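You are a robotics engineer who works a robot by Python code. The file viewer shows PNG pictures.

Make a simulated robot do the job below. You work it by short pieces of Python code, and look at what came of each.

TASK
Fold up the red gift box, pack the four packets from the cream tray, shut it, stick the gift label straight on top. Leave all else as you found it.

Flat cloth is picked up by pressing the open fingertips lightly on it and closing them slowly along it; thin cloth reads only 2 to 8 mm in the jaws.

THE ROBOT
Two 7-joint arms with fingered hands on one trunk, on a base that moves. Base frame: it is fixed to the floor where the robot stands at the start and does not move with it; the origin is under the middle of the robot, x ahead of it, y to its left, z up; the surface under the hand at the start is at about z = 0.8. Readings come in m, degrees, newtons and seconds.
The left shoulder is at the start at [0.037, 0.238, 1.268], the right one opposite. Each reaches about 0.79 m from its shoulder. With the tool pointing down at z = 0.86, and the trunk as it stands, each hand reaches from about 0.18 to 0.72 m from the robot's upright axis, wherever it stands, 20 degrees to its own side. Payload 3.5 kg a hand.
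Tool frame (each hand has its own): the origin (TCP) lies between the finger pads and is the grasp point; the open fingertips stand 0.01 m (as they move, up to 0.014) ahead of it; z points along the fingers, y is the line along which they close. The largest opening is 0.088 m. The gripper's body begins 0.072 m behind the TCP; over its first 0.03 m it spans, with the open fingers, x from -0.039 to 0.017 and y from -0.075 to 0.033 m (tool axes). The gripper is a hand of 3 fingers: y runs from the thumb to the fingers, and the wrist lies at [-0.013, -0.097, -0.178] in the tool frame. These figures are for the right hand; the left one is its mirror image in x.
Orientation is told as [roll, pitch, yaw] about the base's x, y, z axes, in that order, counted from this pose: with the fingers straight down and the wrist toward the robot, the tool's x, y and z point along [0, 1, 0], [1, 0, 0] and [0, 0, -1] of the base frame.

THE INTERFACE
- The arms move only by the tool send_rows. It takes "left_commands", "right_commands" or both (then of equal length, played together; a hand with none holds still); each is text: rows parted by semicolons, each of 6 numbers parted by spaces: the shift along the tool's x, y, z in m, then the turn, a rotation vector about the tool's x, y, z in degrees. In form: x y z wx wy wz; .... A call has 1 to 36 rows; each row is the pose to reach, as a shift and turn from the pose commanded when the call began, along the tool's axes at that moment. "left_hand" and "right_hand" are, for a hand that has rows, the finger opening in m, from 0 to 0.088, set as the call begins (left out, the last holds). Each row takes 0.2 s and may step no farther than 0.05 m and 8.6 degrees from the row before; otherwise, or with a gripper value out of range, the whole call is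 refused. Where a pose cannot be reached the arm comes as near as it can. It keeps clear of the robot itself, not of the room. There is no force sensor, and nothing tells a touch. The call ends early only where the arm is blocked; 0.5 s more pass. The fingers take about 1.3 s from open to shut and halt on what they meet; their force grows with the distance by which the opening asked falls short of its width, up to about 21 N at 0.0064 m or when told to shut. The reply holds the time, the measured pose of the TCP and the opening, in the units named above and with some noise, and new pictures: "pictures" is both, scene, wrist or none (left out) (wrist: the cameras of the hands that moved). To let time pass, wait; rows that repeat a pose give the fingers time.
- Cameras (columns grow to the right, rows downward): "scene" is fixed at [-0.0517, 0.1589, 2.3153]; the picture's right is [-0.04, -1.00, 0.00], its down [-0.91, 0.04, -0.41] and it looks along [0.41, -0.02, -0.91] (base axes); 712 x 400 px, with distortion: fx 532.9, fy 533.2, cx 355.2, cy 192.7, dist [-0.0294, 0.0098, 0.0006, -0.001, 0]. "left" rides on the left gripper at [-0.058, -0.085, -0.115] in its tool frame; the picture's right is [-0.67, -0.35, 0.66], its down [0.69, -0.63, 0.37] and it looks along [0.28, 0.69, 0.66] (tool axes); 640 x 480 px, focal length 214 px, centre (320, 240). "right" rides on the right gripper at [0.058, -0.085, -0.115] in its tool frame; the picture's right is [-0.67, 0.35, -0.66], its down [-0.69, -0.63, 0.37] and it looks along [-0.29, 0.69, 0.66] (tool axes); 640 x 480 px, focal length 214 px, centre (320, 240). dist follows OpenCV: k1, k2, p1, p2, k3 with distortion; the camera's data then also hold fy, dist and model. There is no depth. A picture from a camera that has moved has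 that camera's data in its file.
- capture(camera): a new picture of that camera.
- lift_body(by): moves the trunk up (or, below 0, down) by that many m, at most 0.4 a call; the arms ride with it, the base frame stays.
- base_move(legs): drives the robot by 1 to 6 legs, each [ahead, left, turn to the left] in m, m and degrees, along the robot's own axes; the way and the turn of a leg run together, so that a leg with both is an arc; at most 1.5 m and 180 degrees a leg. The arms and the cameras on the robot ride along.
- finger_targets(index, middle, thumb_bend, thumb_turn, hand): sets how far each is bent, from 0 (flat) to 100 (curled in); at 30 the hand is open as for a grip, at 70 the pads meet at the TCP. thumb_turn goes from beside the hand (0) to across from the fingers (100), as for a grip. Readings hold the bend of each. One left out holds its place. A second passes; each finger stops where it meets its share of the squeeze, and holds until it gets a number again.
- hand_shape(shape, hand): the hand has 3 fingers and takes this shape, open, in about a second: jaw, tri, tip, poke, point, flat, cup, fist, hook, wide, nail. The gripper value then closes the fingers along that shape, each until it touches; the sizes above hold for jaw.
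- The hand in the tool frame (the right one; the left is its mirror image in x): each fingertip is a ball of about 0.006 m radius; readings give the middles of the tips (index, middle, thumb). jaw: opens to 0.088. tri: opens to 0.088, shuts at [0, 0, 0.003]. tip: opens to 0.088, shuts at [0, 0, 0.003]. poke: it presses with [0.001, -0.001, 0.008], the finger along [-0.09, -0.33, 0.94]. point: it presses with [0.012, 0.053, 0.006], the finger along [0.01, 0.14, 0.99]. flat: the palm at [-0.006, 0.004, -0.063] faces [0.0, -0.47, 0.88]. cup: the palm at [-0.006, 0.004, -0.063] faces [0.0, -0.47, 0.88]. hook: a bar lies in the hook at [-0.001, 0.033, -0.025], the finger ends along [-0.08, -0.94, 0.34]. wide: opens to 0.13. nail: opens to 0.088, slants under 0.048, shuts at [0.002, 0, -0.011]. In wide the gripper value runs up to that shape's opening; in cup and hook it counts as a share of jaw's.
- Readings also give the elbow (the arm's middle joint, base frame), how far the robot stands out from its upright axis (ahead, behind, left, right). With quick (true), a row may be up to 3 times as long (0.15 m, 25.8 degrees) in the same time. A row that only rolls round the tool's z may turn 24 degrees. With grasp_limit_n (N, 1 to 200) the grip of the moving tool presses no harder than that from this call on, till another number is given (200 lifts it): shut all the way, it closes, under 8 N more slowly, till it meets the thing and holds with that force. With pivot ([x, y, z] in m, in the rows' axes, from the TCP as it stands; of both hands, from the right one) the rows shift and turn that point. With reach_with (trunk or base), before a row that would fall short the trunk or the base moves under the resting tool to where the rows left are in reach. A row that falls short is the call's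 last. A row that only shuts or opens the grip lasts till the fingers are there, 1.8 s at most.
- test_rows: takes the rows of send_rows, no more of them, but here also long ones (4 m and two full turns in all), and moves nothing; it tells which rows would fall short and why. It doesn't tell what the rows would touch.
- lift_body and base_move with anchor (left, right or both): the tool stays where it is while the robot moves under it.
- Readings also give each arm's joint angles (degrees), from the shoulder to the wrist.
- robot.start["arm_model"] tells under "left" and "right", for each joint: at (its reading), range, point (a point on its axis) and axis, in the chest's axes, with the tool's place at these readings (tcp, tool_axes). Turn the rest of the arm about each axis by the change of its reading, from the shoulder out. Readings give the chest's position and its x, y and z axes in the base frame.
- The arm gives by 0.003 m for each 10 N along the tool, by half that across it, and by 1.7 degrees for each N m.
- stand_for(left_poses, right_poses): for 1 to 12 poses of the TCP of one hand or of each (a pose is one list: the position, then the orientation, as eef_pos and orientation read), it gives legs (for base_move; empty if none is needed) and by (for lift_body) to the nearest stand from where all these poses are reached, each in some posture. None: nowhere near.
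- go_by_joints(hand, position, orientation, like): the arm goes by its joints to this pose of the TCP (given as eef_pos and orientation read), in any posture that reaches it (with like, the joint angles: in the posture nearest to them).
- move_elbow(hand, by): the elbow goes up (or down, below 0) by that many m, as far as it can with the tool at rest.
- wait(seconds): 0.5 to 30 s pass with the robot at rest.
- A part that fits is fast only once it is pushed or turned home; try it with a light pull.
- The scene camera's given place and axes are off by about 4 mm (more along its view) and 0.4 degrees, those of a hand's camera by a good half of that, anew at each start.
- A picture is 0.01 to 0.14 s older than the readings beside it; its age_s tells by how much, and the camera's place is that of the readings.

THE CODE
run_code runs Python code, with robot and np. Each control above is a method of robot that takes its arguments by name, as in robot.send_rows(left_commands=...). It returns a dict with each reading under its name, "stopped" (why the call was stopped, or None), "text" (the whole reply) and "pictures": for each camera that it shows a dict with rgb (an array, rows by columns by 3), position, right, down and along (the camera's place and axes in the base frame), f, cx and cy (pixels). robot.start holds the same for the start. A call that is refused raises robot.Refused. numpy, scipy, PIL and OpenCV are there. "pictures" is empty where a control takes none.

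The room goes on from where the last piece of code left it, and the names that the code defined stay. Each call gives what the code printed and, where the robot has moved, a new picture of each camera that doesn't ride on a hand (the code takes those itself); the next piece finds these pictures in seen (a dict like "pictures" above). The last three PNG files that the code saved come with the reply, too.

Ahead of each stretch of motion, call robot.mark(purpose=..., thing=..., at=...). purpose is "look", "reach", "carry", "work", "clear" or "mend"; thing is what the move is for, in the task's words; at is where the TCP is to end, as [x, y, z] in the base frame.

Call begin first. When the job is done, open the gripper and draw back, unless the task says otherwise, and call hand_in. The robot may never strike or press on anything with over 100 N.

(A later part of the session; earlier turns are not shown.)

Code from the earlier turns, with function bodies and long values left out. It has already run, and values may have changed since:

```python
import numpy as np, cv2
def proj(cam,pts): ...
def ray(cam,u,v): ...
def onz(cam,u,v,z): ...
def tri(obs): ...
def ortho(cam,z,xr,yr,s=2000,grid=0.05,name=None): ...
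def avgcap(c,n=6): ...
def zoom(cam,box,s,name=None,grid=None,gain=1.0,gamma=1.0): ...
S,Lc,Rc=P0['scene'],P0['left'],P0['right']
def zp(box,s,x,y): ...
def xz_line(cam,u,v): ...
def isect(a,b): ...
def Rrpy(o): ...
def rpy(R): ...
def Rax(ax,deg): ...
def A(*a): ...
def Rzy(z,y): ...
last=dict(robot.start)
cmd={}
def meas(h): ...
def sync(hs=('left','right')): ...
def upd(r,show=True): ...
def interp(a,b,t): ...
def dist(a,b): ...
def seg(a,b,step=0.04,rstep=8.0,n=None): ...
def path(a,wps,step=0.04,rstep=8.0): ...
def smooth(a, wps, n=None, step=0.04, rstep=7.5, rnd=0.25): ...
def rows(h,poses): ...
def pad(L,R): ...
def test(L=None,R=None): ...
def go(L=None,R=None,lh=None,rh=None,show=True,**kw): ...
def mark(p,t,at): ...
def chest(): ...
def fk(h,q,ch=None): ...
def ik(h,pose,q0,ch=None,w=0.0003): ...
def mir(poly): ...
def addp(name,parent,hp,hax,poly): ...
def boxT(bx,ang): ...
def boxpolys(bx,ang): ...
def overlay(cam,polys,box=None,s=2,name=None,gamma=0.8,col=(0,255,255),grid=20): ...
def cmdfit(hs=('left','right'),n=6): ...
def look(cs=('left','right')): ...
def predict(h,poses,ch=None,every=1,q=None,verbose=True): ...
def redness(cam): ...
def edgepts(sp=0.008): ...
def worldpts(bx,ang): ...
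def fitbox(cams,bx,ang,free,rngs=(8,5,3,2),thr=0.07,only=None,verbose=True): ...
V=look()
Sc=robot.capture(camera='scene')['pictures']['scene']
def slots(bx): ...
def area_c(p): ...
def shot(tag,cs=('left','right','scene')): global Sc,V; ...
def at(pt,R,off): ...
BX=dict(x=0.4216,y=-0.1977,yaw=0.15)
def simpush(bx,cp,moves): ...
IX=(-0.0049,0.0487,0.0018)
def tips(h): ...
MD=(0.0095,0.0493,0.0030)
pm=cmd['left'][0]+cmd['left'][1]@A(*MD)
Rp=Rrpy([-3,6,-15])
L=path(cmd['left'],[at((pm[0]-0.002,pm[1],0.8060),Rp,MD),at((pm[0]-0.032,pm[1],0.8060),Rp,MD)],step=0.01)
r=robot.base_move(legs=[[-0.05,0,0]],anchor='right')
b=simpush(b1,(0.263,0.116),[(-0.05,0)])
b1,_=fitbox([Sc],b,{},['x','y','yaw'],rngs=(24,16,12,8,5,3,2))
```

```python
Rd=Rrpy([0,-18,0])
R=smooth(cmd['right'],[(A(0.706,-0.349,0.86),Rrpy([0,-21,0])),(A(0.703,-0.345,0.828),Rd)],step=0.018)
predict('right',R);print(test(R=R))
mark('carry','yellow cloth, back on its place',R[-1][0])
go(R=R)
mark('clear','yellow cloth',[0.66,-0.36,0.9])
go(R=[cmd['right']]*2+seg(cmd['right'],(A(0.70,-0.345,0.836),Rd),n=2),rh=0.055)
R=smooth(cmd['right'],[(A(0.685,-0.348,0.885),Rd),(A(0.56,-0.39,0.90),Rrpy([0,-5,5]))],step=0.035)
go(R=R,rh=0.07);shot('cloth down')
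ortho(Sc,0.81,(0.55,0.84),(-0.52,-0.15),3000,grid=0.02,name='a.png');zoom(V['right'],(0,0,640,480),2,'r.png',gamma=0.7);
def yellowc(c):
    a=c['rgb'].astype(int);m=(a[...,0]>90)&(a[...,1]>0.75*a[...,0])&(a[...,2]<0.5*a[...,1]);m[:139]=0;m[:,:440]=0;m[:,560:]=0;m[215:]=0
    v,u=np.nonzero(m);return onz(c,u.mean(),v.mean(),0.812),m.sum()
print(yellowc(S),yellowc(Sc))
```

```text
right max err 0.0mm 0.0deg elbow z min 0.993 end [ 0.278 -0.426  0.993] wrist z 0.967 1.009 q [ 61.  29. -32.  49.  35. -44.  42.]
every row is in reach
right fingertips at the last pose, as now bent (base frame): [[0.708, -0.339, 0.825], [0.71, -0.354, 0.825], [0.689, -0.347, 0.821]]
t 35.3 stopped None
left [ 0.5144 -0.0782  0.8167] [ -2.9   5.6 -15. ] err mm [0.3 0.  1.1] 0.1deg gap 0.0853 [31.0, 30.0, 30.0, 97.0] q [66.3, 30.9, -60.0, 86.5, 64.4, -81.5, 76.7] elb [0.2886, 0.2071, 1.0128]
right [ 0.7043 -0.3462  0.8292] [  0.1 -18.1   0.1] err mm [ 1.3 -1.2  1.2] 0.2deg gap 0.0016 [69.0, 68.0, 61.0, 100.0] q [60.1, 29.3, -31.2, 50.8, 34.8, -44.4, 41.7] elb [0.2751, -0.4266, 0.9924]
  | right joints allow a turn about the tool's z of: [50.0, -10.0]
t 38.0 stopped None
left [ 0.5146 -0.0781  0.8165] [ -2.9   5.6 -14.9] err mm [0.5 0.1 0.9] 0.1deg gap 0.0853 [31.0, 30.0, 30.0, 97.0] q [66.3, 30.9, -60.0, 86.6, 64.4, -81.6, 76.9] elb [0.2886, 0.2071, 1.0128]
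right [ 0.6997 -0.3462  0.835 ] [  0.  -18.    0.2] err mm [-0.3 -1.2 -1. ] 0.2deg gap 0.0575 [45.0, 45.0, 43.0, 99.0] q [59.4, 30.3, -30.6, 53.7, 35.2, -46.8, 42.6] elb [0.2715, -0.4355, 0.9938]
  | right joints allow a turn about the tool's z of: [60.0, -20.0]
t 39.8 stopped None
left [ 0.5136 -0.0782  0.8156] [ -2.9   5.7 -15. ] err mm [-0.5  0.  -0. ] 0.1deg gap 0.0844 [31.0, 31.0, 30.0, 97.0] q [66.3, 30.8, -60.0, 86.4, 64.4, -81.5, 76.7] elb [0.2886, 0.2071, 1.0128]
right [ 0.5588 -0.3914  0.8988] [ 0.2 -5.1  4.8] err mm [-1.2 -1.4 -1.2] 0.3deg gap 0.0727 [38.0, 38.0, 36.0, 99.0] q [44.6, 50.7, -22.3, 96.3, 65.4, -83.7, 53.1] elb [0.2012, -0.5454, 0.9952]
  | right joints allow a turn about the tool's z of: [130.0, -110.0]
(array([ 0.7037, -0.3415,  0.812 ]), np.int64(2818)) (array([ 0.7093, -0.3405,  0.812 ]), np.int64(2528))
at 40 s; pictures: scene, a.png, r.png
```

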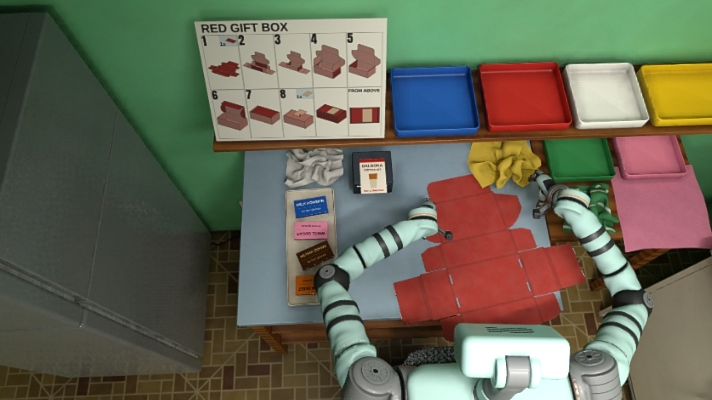

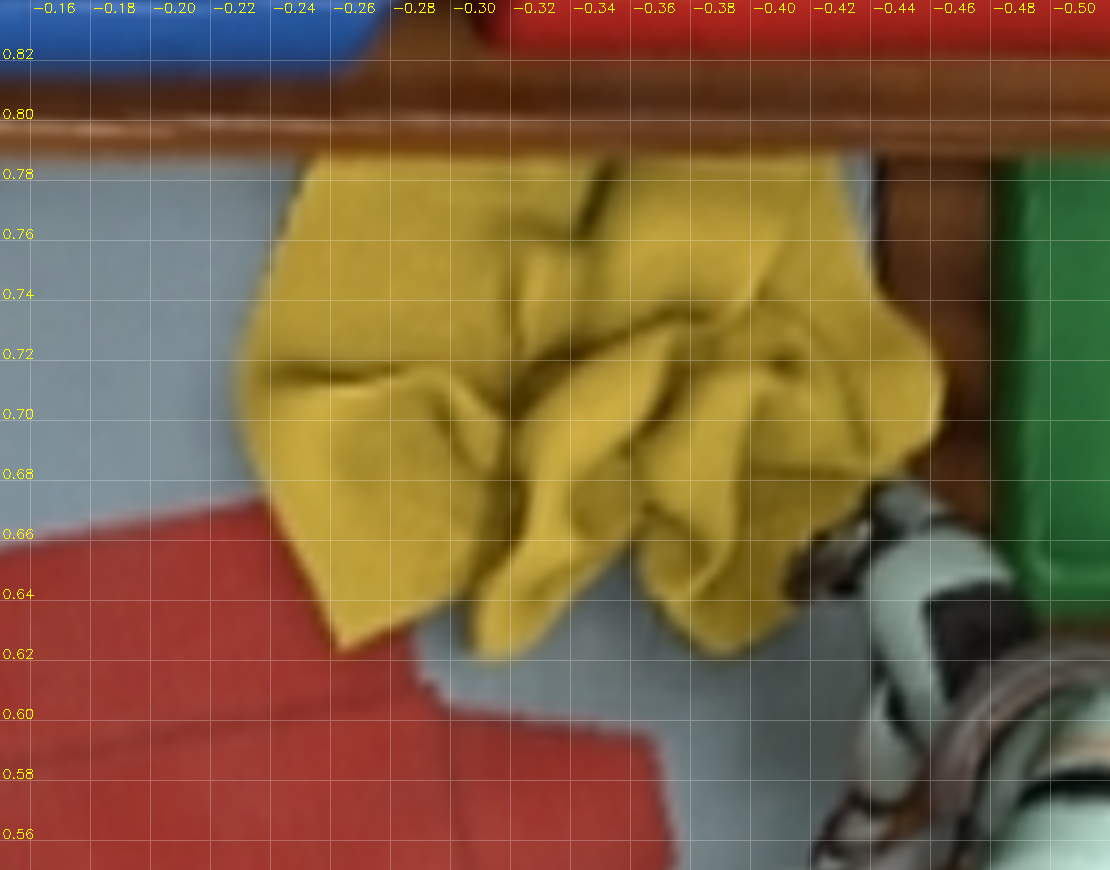

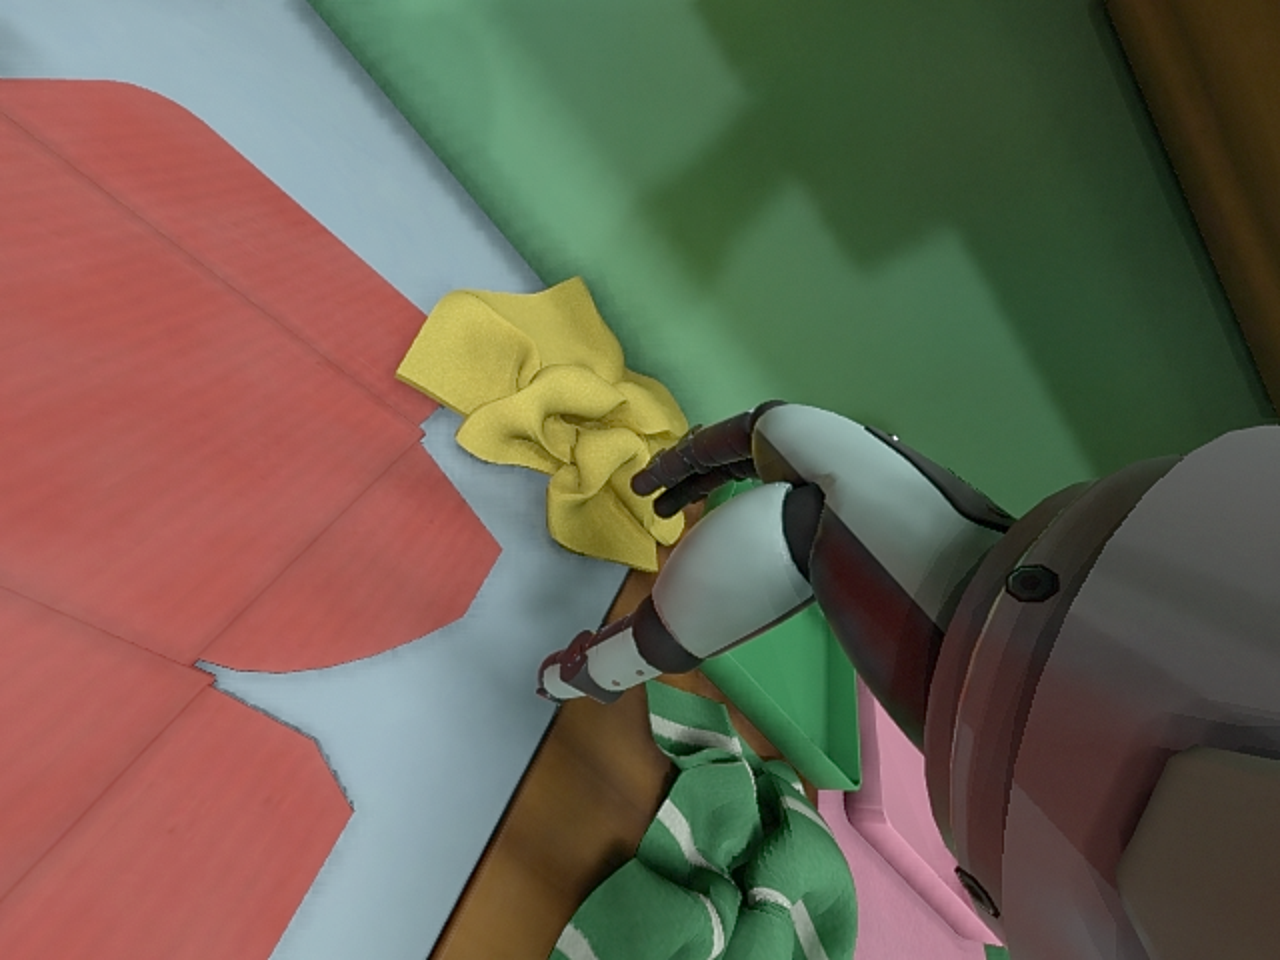

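```python
BX=dict(x=b1['x']-0.0022,y=b1['y']+0.0005,yaw=b1['yaw'])
b2,_=fitbox([V['right']],BX,{},['x','y','yaw'])
def bw(u,v,z=0.0,bx=None):
    R,t=boxT(bx or BX,{})['base'];return R@A(u,v,z)+t
print(bw(0.064,-0.198),bw(0.0677,-0.185),bw(0.075,-0.1722))
mark('reach','red gift box: rear edge of its right side wall',[0.385,-0.43,0.815])
r=robot.base_move(legs=[[-0.105,-0.122,0]],anchor='left');upd(r,False);cmdfit();upd(r);print(last['robot x, y, heading'],last['chest position'])
shot('backed');print(tips('left'))
b1,_=fitbox([Sc],b1,{},['x','y','yaw']);b2,_=fitbox([V['right']],BX,{},['x','y','yaw'])
overlay(V['right'],boxpolys(b2,{}),None,2,'r.png');
```

```text
fit {'x': 0.3222, 'y': -0.2481, 'yaw': 10.6622} {} n [60] med 0.29
[ 0.4227 -0.4286  0.8015] [ 0.424  -0.4151  0.8015] [ 0.4288 -0.4012  0.8015]
left cmd [ 0.5144 -0.0769  0.8156] [ -2.94   5.57 -14.94] vs tracked [ 0.3  1.3 -0. ] 0.04
right cmd [ 0.4554 -0.5107  0.8995] [ 0.12 -4.99  4.94] vs tracked [-104.6 -120.7   -0.5] 0.13
t 43.8 stopped None
left [ 0.5154 -0.0769  0.8156] [ -3.    5.6 -15. ] err mm [ 1. -0.  0.] 0.1deg gap 0.0854 [31.0, 30.0, 30.0, 97.0] q [68.8, 34.4, -53.3, 59.3, 75.2, -65.7, 40.6] elb [0.1908, 0.0999, 1.0304]
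right [ 0.4558 -0.5108  0.899 ] [ 0.1 -5.   4.8] err mm [ 0.4 -0.1 -0.5] 0.1deg gap 0.0727 [38.0, 38.0, 36.0, 99.0] q [44.6, 50.7, -22.3, 96.4, 65.6, -83.8, 53.1] elb [0.0958, -0.6652, 0.9971]
[-0.1527, -0.2291, 0.2] [-0.1332, -0.2274, 1.1375]
[[ 0.5622 -0.0945  0.8087]
 [ 0.5661 -0.0816  0.8072]
 [ 0.467  -0.0643  0.8198]]
fit {'x': 0.3251, 'y': -0.2468, 'yaw': 10.4824} {} n [113] med 0.22
fit {'x': 0.3227, 'y': -0.248, 'yaw': 10.6152} {} n [68] med 0.34
at 44 s; pictures: scene, r.png
```

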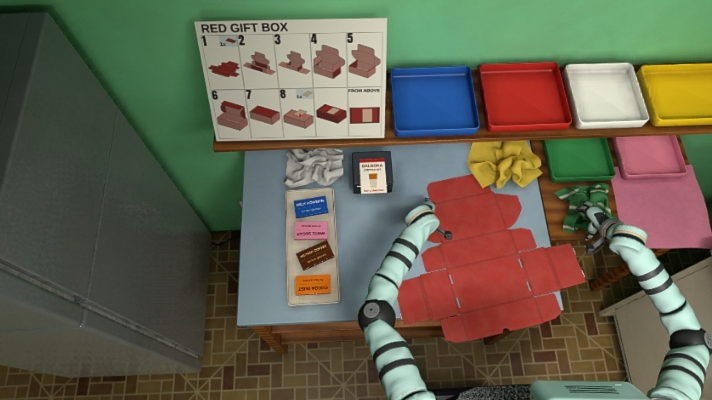

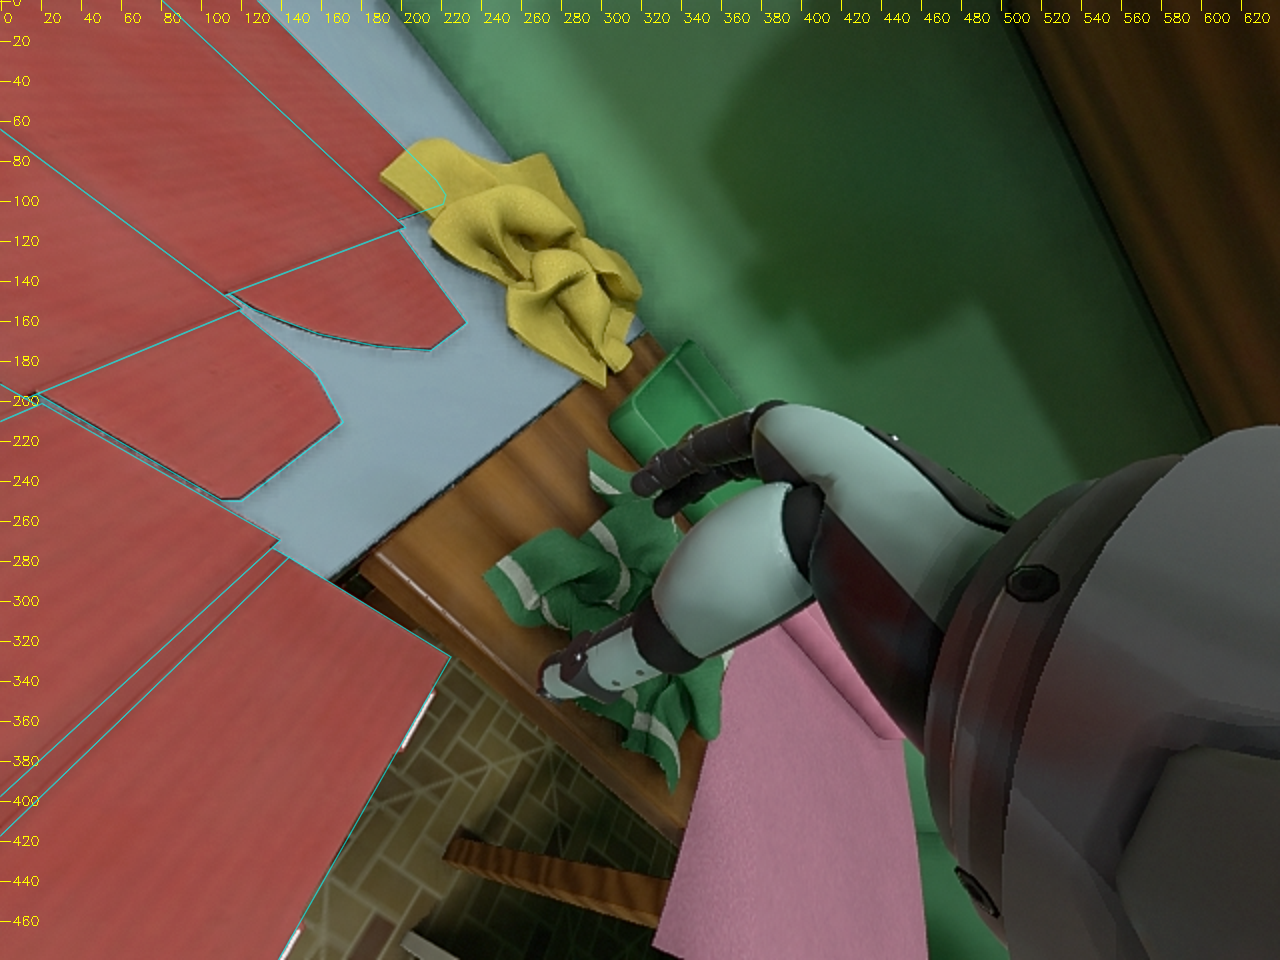

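```python
BX=dict(x=0.3228,y=-0.2472,yaw=10.55)
MDr=(-0.0094,0.0498,0.0031);IXr=(0.0049,0.049,0.0019);THr=(0,-0.05,0.001)
Rq=Rrpy([3,6,6])
R=smooth(cmd['right'],[at((0.437,-0.431,0.845),Rq,MDr),at((0.437,-0.431,0.8068),Rq,MDr)],step=0.03)
R2=path(R[-1],[at((0.366,-0.420,0.8068),Rq,MDr)],step=0.012)
predict('right',R+R2)
go(R=R,rh=0.088);print(tips('right'))
mark('work','red gift box (flat), squared at the table edge',R2[-1][0])
go(R=R2);shot('square');print(tips('right'),tips('left'))
b=simpush(b1,(0.064,-0.2),[(-0.057,0.005)]);print(b)
b1,_=fitbox([Sc],b,{},['x','y','yaw'],rngs=(24,16,12,8,5,3,2))
overlay(Sc,boxpolys(b1,{}),(280,120,600,380),4,'a.png');zoom(V['left'],(200,140,440,380),5,'l.png',gamma=0.7);zoom(V['right'],(200,140,440,380),5,'r.png',gamma=0.7);
```

```text
right max err 0.0mm 0.0deg elbow z min 0.944 end [ 0.055 -0.657  0.944] wrist z 1.002 1.064 q [ 33.  46. -32. 118.  63. -98.  77.]
t 45.5 stopped None
left [ 0.515  -0.0767  0.8154] [ -3.    5.6 -15. ] err mm [ 0.6  0.2 -0.2] 0.1deg gap 0.0848 [31.0, 30.0, 30.0, 97.0] q [68.8, 34.3, -53.3, 59.2, 75.1, -65.7, 40.6] elb [0.1908, 0.0999, 1.0304]
right [ 0.386  -0.4274  0.8166] [2.9 5.8 6.1] err mm [-1.2 -0.4  1. ] 0.2deg gap 0.0824 [30.0, 30.0, 35.0, 97.0] q [40.6, 43.3, -31.5, 102.4, 64.1, -91.7, 66.7] elb [0.0868, -0.6385, 0.957]
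  | right joints allow a turn about the tool's z of: [70.0, -130.0]
[[ 0.4336 -0.4169  0.81  ]
 [ 0.4362 -0.4305  0.8086]
 [ 0.337  -0.4331  0.821 ]]
t 47.1 stopped None
left [ 0.5152 -0.0769  0.816 ] [ -3.    5.5 -15. ] err mm [ 0.8 -0.   0.4] 0.1deg gap 0.0858 [31.0, 30.0, 30.0, 97.0] q [68.8, 34.3, -53.3, 59.2, 75.1, -65.6, 40.5] elb [0.1908, 0.0999, 1.0304]
right [ 0.3151 -0.416   0.8177] [2.9 5.8 6.1] err mm [-1.1 -0.   2.1] 0.2deg gap 0.0823 [30.0, 29.0, 35.0, 97.0] q [33.1, 46.7, -32.1, 118.6, 63.3, -98.3, 77.6] elb [0.0541, -0.6608, 0.9438]
  | right joints allow a turn about the tool's z of: [50.0, -290.0]
[[ 0.3627 -0.4055  0.8111]
 [ 0.3664 -0.4195  0.8085]
 [ 0.2661 -0.4217  0.8221]] [[ 0.562  -0.0945  0.8092]
 [ 0.5649 -0.0799  0.8064]
 [ 0.4668 -0.0643  0.8201]]
{'x': np.float64(0.3009521553954028), 'y': np.float64(-0.22765444847104824), 'yaw': np.float64(0.7066584568218193)}
fit {'x': 0.3, 'y': -0.2295, 'yaw': 2.6342} {} n [106] med 0.22
at 47 s; pictures: scene, a.png, l.png, r.png
```

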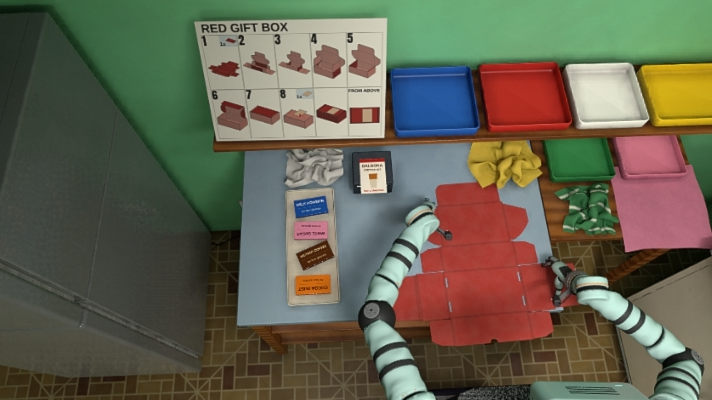

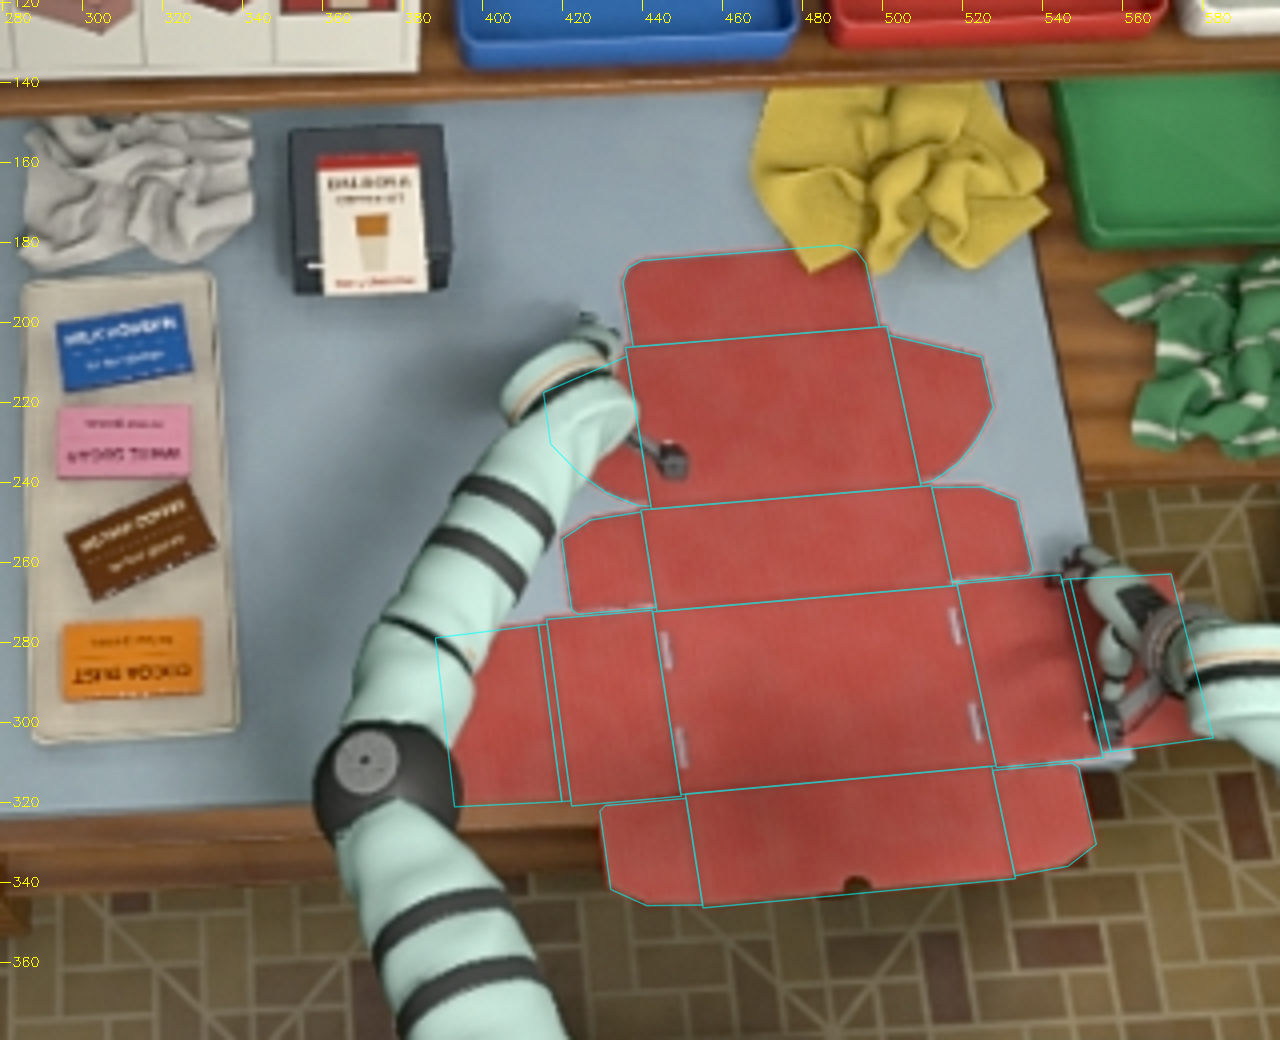

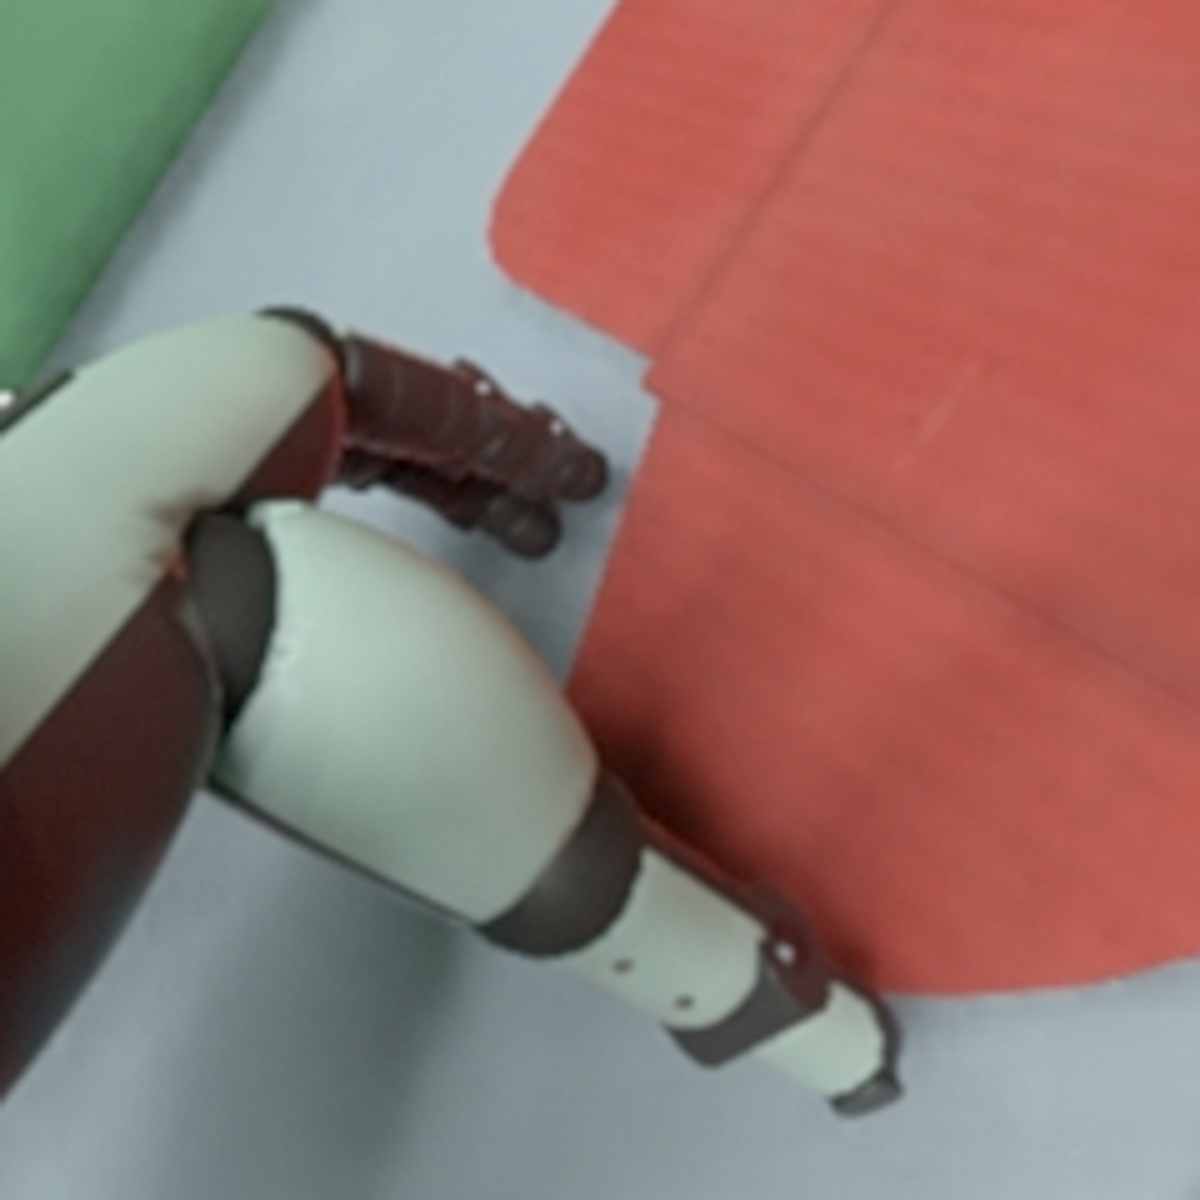

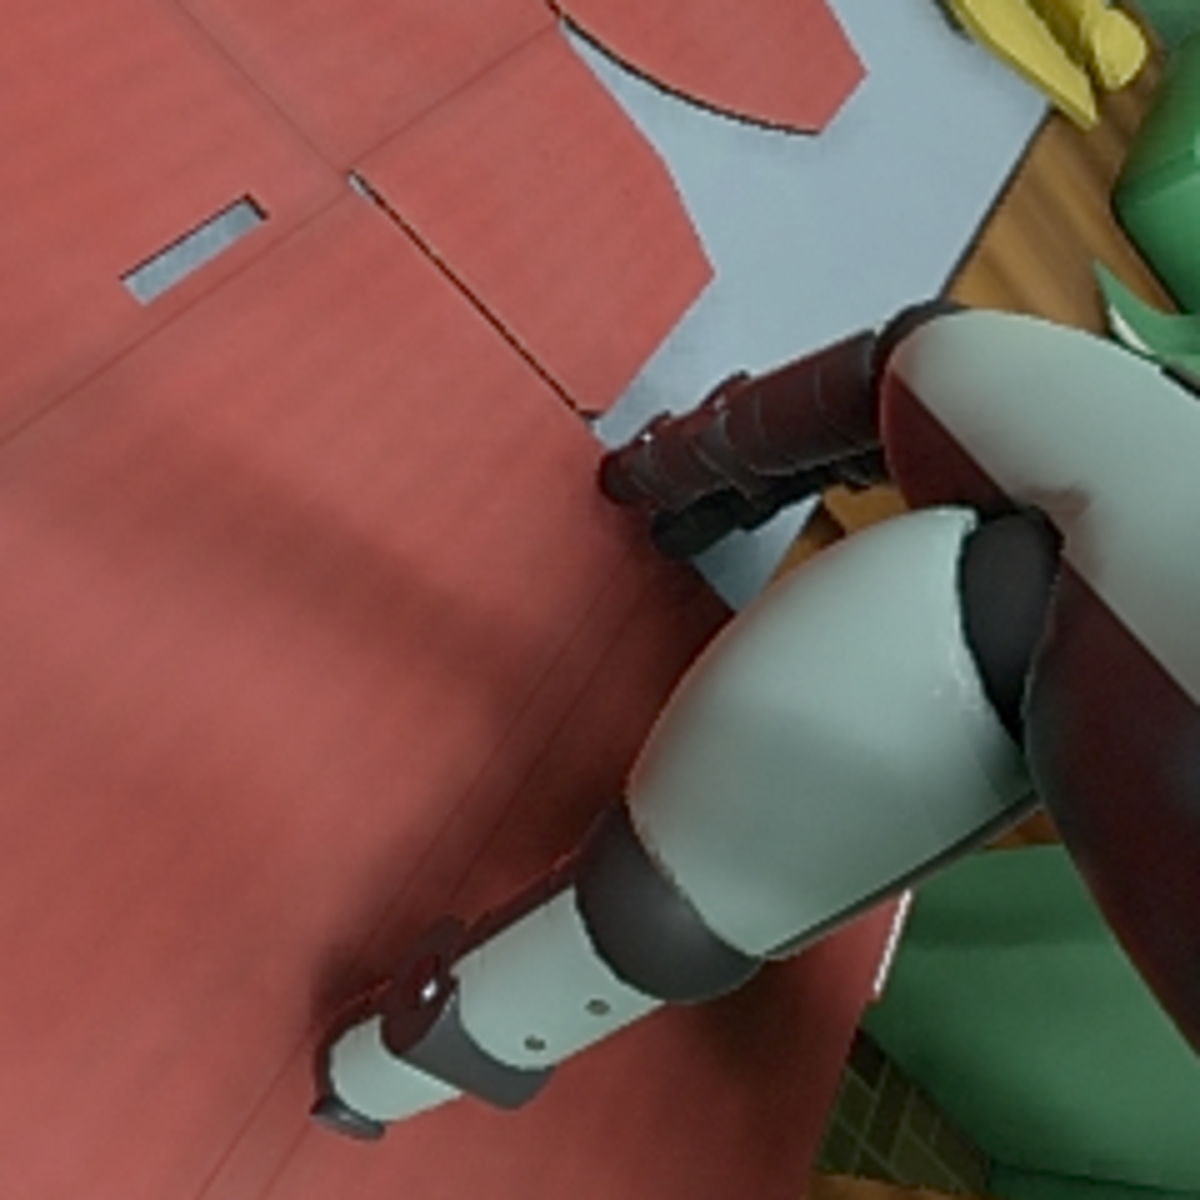

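```python
pr=cmd['right'][0]+cmd['right'][1]@A(*MDr);pl_=cmd['left'][0]+cmd['left'][1]@A(*MD);print(pr,pl_)
R=seg(cmd['right'],at((0.3255,-0.4205,0.8068),Rq,MDr),n=5)
L=seg(cmd['left'],at((0.518,-0.085,0.8062),Rp,MD),n=5)
mark('work','red gift box (flat), drawn over the table edge',R[-1][0])
go(L,R);shot('overhang');print(tips('right'),tips('left'))
b1,_=fitbox([Sc],dict(x=0.268,y=-0.23,yaw=0),{},['x','y','yaw'],rngs=(16,12,8,5,3,2))
fitbox([Sc],b1,{},['x','y','yaw','F']);fitbox([V['right']],b1,{},['x','y','yaw'])
overlay(Sc,boxpolys(b1,{}),(300,140,620,400),4,'a.png');overlay(V['right'],boxpolys(b1,{}),None,2,'r.png');
```

```text
[ 0.366  -0.42    0.8068] [ 0.5638 -0.0804  0.8073]
t 48.6 stopped None
left [ 0.4684 -0.0812  0.815 ] [ -2.7   5.6 -14.7] err mm [-0.2  0.2  0.2] 0.6deg gap 0.0858 [31.0, 29.0, 30.0, 97.0] q [63.8, 40.5, -54.1, 76.7, 71.6, -70.4, 53.3] elb [0.1712, 0.1363, 1.0245]
right [ 0.2776 -0.4156  0.8162] [2.7 5.5 5.9] err mm [1.9 0.9 0.6] 0.6deg gap 0.0824 [30.0, 31.0, 35.0, 97.0] q [28.1, 48.9, -32.3, 127.0, 62.1, -101.0, 82.5] elb [0.0316, -0.6705, 0.944]
  | left joints allow a turn about the tool's z of: [60.0, -90.0] / right joints allow a turn about the tool's z of: [40.0, -300.0]
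[[ 0.3253 -0.4053  0.8099]
 [ 0.3267 -0.421   0.8082]
 [ 0.2286 -0.4211  0.8203]] [[ 0.5153 -0.0986  0.808 ]
 [ 0.5191 -0.0843  0.8064]
 [ 0.4199 -0.0688  0.8192]]
fit {'x': 0.2656, 'y': -0.2276, 'yaw': 0.2083} {} n [111] med 0.23
fit {'x': 0.2656, 'y': -0.2276, 'yaw': 0.2138} {'F': -7.5} n [111] med 0.22
fit {'x': 0.2646, 'y': -0.2274, 'yaw': 0.2133} {} n [105] med 0.46
at 49 s; pictures: scene, a.png, r.png
```

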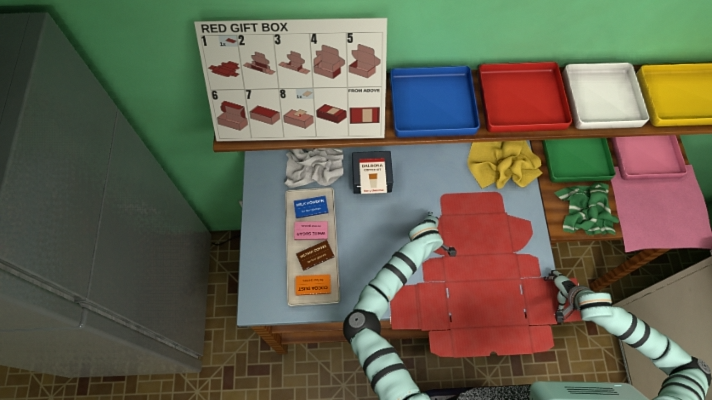

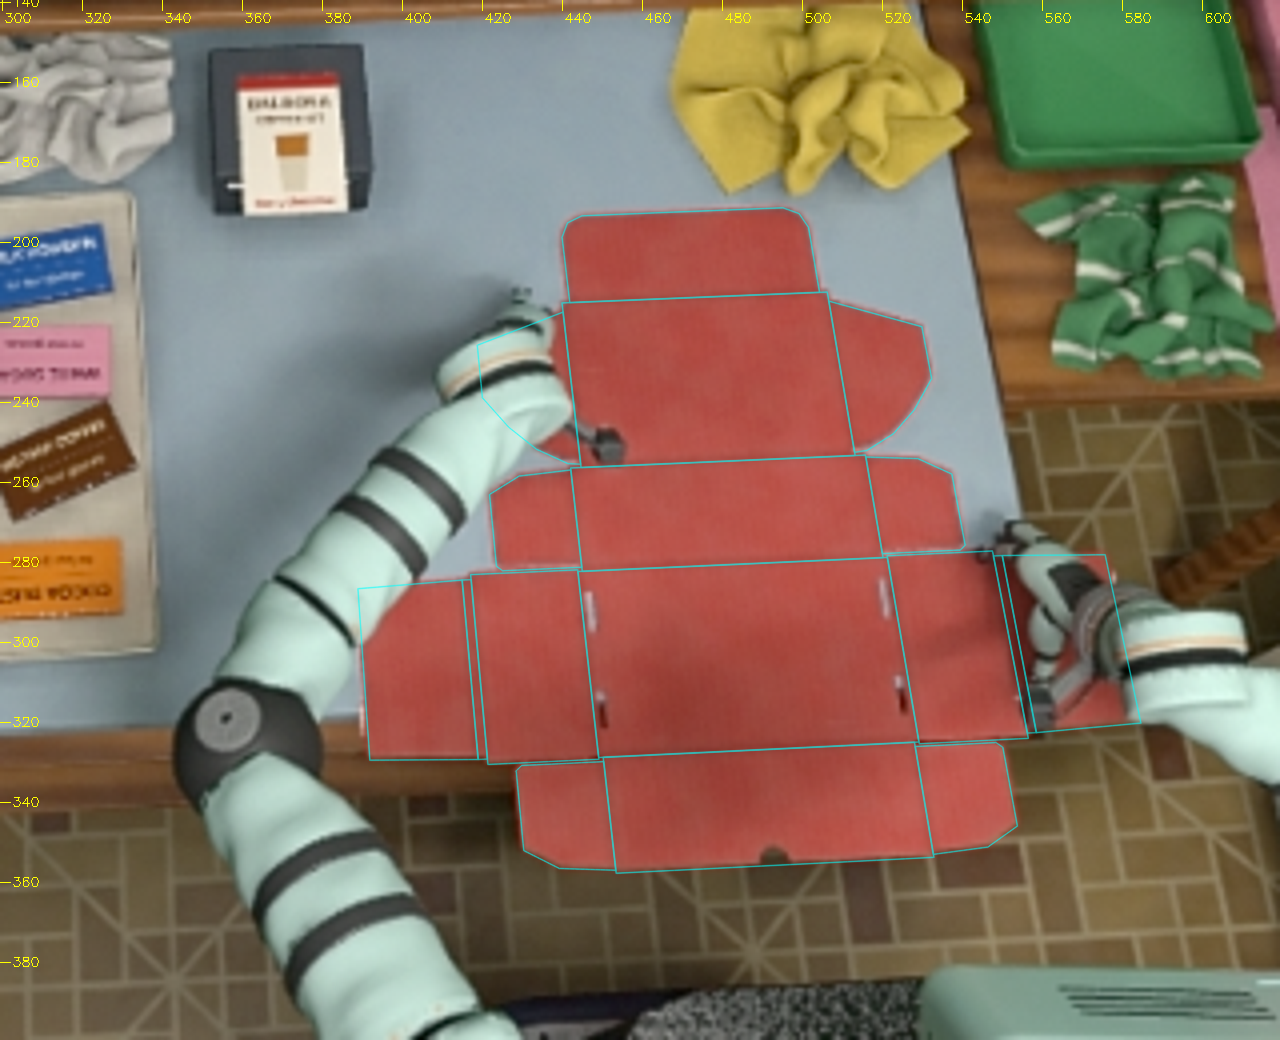

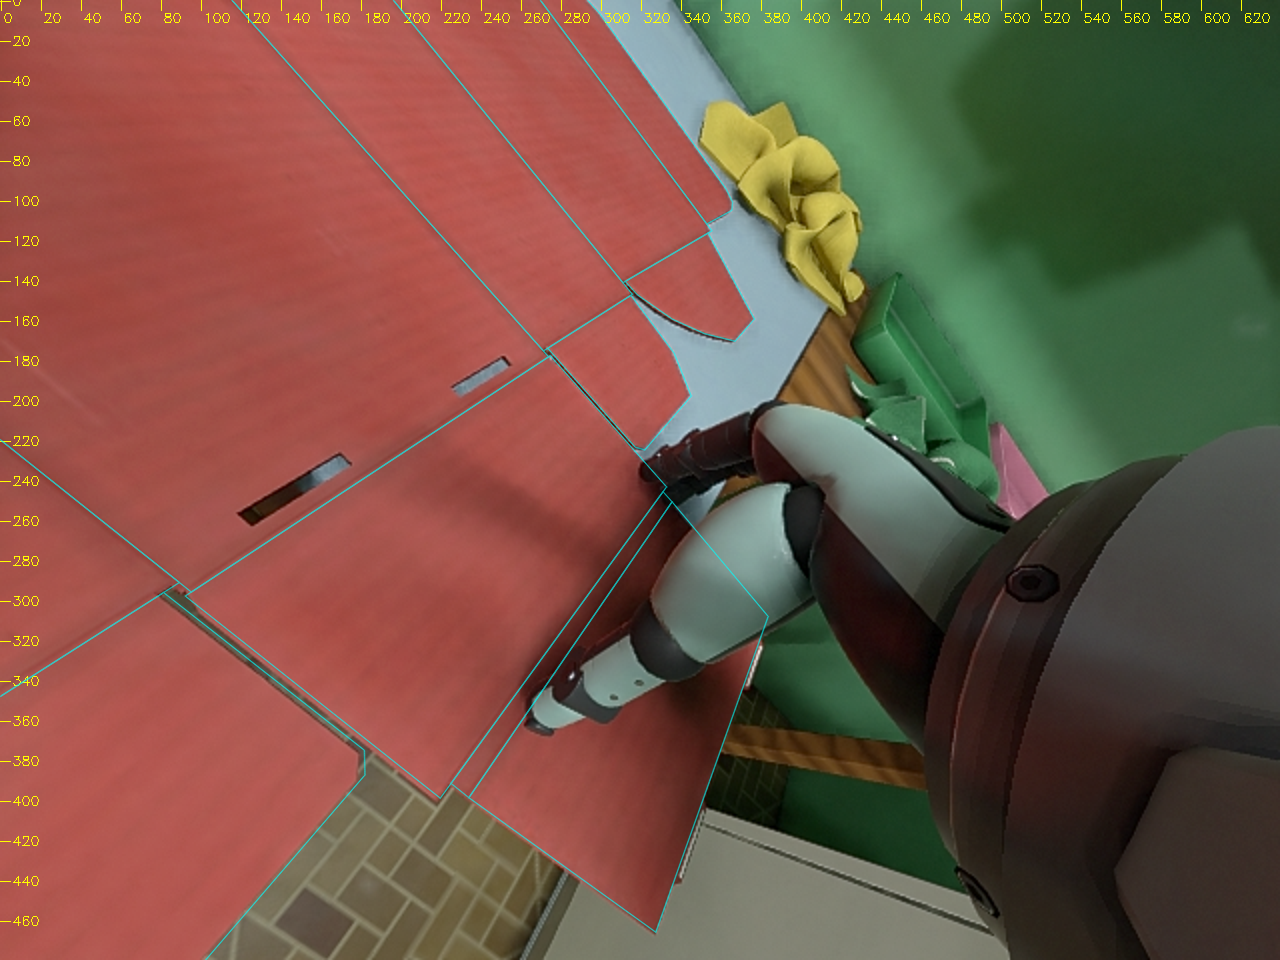

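```python
BX=dict(x=0.2640,y=-0.2272,yaw=0.2)
im=ortho(V['right'],0.7995,(0.20,0.26),(-0.35,-0.32),12000,grid=0.005,name='r.png')
Rb=Rrpy([0,-1.2,50])
pb=bw(-0.025,0.0);pb[2]=0.8105
R=smooth(cmd['right'],[(cmd['right'][0]+[0.004,0.003,0.035],Rq),(pb+[0,-0.02,0.04],Rb),(pb,Rb)],step=0.035)
Rw=Rrpy([0,8,-15])
L=smooth(cmd['left'],[(cmd['left'][0]+[0.008,0,0.02],Rp),at((0.538,-0.095,0.925),Rw,MD)],n=len(R))
def rotabout(pose,p,ax,deg):
    Q=Rax(ax,deg);return (Q@(pose[0]-p)+p,Q@pose[1])
EDGE=A(0.235,0,0.80)
SS=[rotabout((pb,Rb),EDGE,'y',-t) for t in np.linspace(0,20,8)[1:]]
predict('right',R+SS);predict('left',L);print(len(R));print(test(L,R+SS))
```

```text
right max err 0.0mm 0.0deg elbow z min 0.889 end [ 0.051 -0.582  0.889] wrist z 0.958 1.033 q [ 32.  30. -57. 127.  26. -81.  47.]
left max err 0.0mm 0.0deg elbow z min 1.027 end [0.2   0.116 1.089] wrist z 1.009 1.124 q [ 78.  41. -53.  73.  86. -87.  56.]
9
every row is in reach
left fingertips at the last pose, as now bent (base frame): [[0.535, -0.109, 0.926], [0.54, -0.095, 0.925], [0.441, -0.079, 0.941]]
right fingertips at the last pose, as now bent (base frame): [[0.262, -0.186, 0.82], [0.273, -0.196, 0.823], [0.206, -0.265, 0.798]]
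at 49 s; pictures: scene, r.png
```

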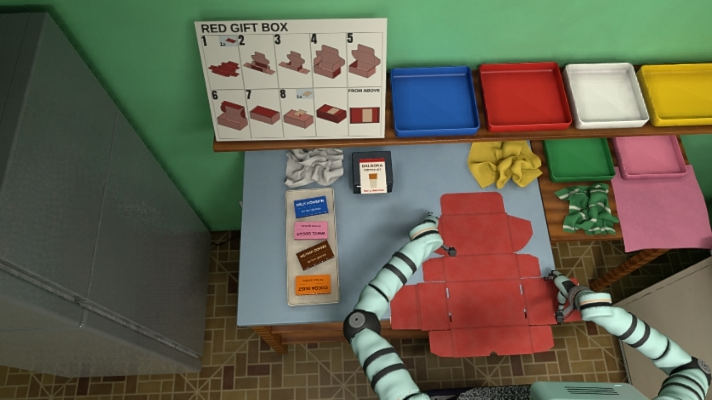

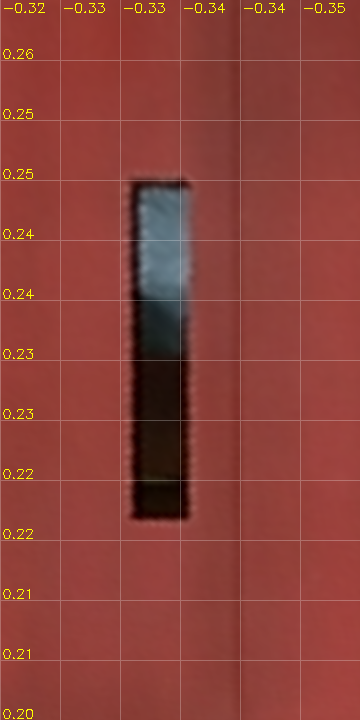

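```python
mark('reach','red gift box: its base',pb)
go(L,R);shot('hold');print(tips('right'))
SS=[rotabout((pb,Rb),EDGE,'y',-t) for t in np.linspace(0,15,7)[1:]]
mark('work','red gift box: base rocked to lift the back wall',SS[-1][0])
go(R=SS);shot('seesaw');print(tips('right'))
def tilted(bx,t):
    p=EDGE+Rax('y',-t)@(A(bx['x'],bx['y'],0.8015)-EDGE);return dict(x=p[0],y=p[1],z=p[2],yaw=bx['yaw'],pitch=-t)
overlay(Sc,boxpolys(tilted(BX,15),{}),(300,140,620,400),4,'a.png');overlay(V['right'],boxpolys(tilted(BX,15),{}),None,2,'r.png');overlay(V['left'],boxpolys(tilted(BX,15),{}),None,2,'l.png');
```

```text
t 50.9 stopped None
left [ 0.4884 -0.0924  0.9341] [ -0.2   7.9 -14.9] err mm [-0.4 -0.8 -0.7] 0.3deg gap 0.0858 [31.0, 30.0, 30.0, 97.0] q [77.4, 41.2, -52.2, 74.6, 86.0, -87.6, 56.5] elb [0.1983, 0.1186, 1.0907]
right [ 0.2389 -0.2256  0.8113] [ 0.  -1.2 49.8] err mm [-0.1  1.7  0.8] 0.2deg gap 0.0821 [30.0, 30.0, 35.0, 97.0] q [39.6, 29.6, -50.3, 121.0, 55.9, -89.4, 50.6] elb [0.0875, -0.5701, 0.9115]
  | left joints allow a turn about the tool's z of: [60.0, -90.0] / right joints allow a turn about the tool's z of: [70.0, -280.0]
[[ 0.2664 -0.1848  0.8104]
 [ 0.2782 -0.1933  0.809 ]
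 [ 0.2073 -0.2637  0.8097]]
t 53.0 stopped None
left [ 0.4882 -0.0922  0.9339] [ -0.2   7.9 -14.9] err mm [-0.6 -0.6 -0.9] 0.3deg gap 0.0858 [31.0, 30.0, 30.0, 97.0] q [77.4, 41.2, -52.2, 74.5, 86.0, -87.6, 56.4] elb [0.1983, 0.1186, 1.0907]
right [ 0.2342 -0.2287  0.8128] [-11.7 -10.5  51.1] err mm [-1.9 -1.4  1.6] 0.3deg gap 0.08 [30.0, 30.0, 38.0, 97.0] q [33.9, 29.7, -54.5, 126.6, 34.1, -84.8, 48.0] elb [0.0597, -0.5781, 0.8934]
  | right joints allow a turn about the tool's z of: [70.0, -290.0]
[[ 0.261  -0.1878  0.8188]
 [ 0.2728 -0.1963  0.8206]
 [ 0.2048 -0.2648  0.8024]]
at 54 s; pictures: scene, a.png, r.png, l.png
```

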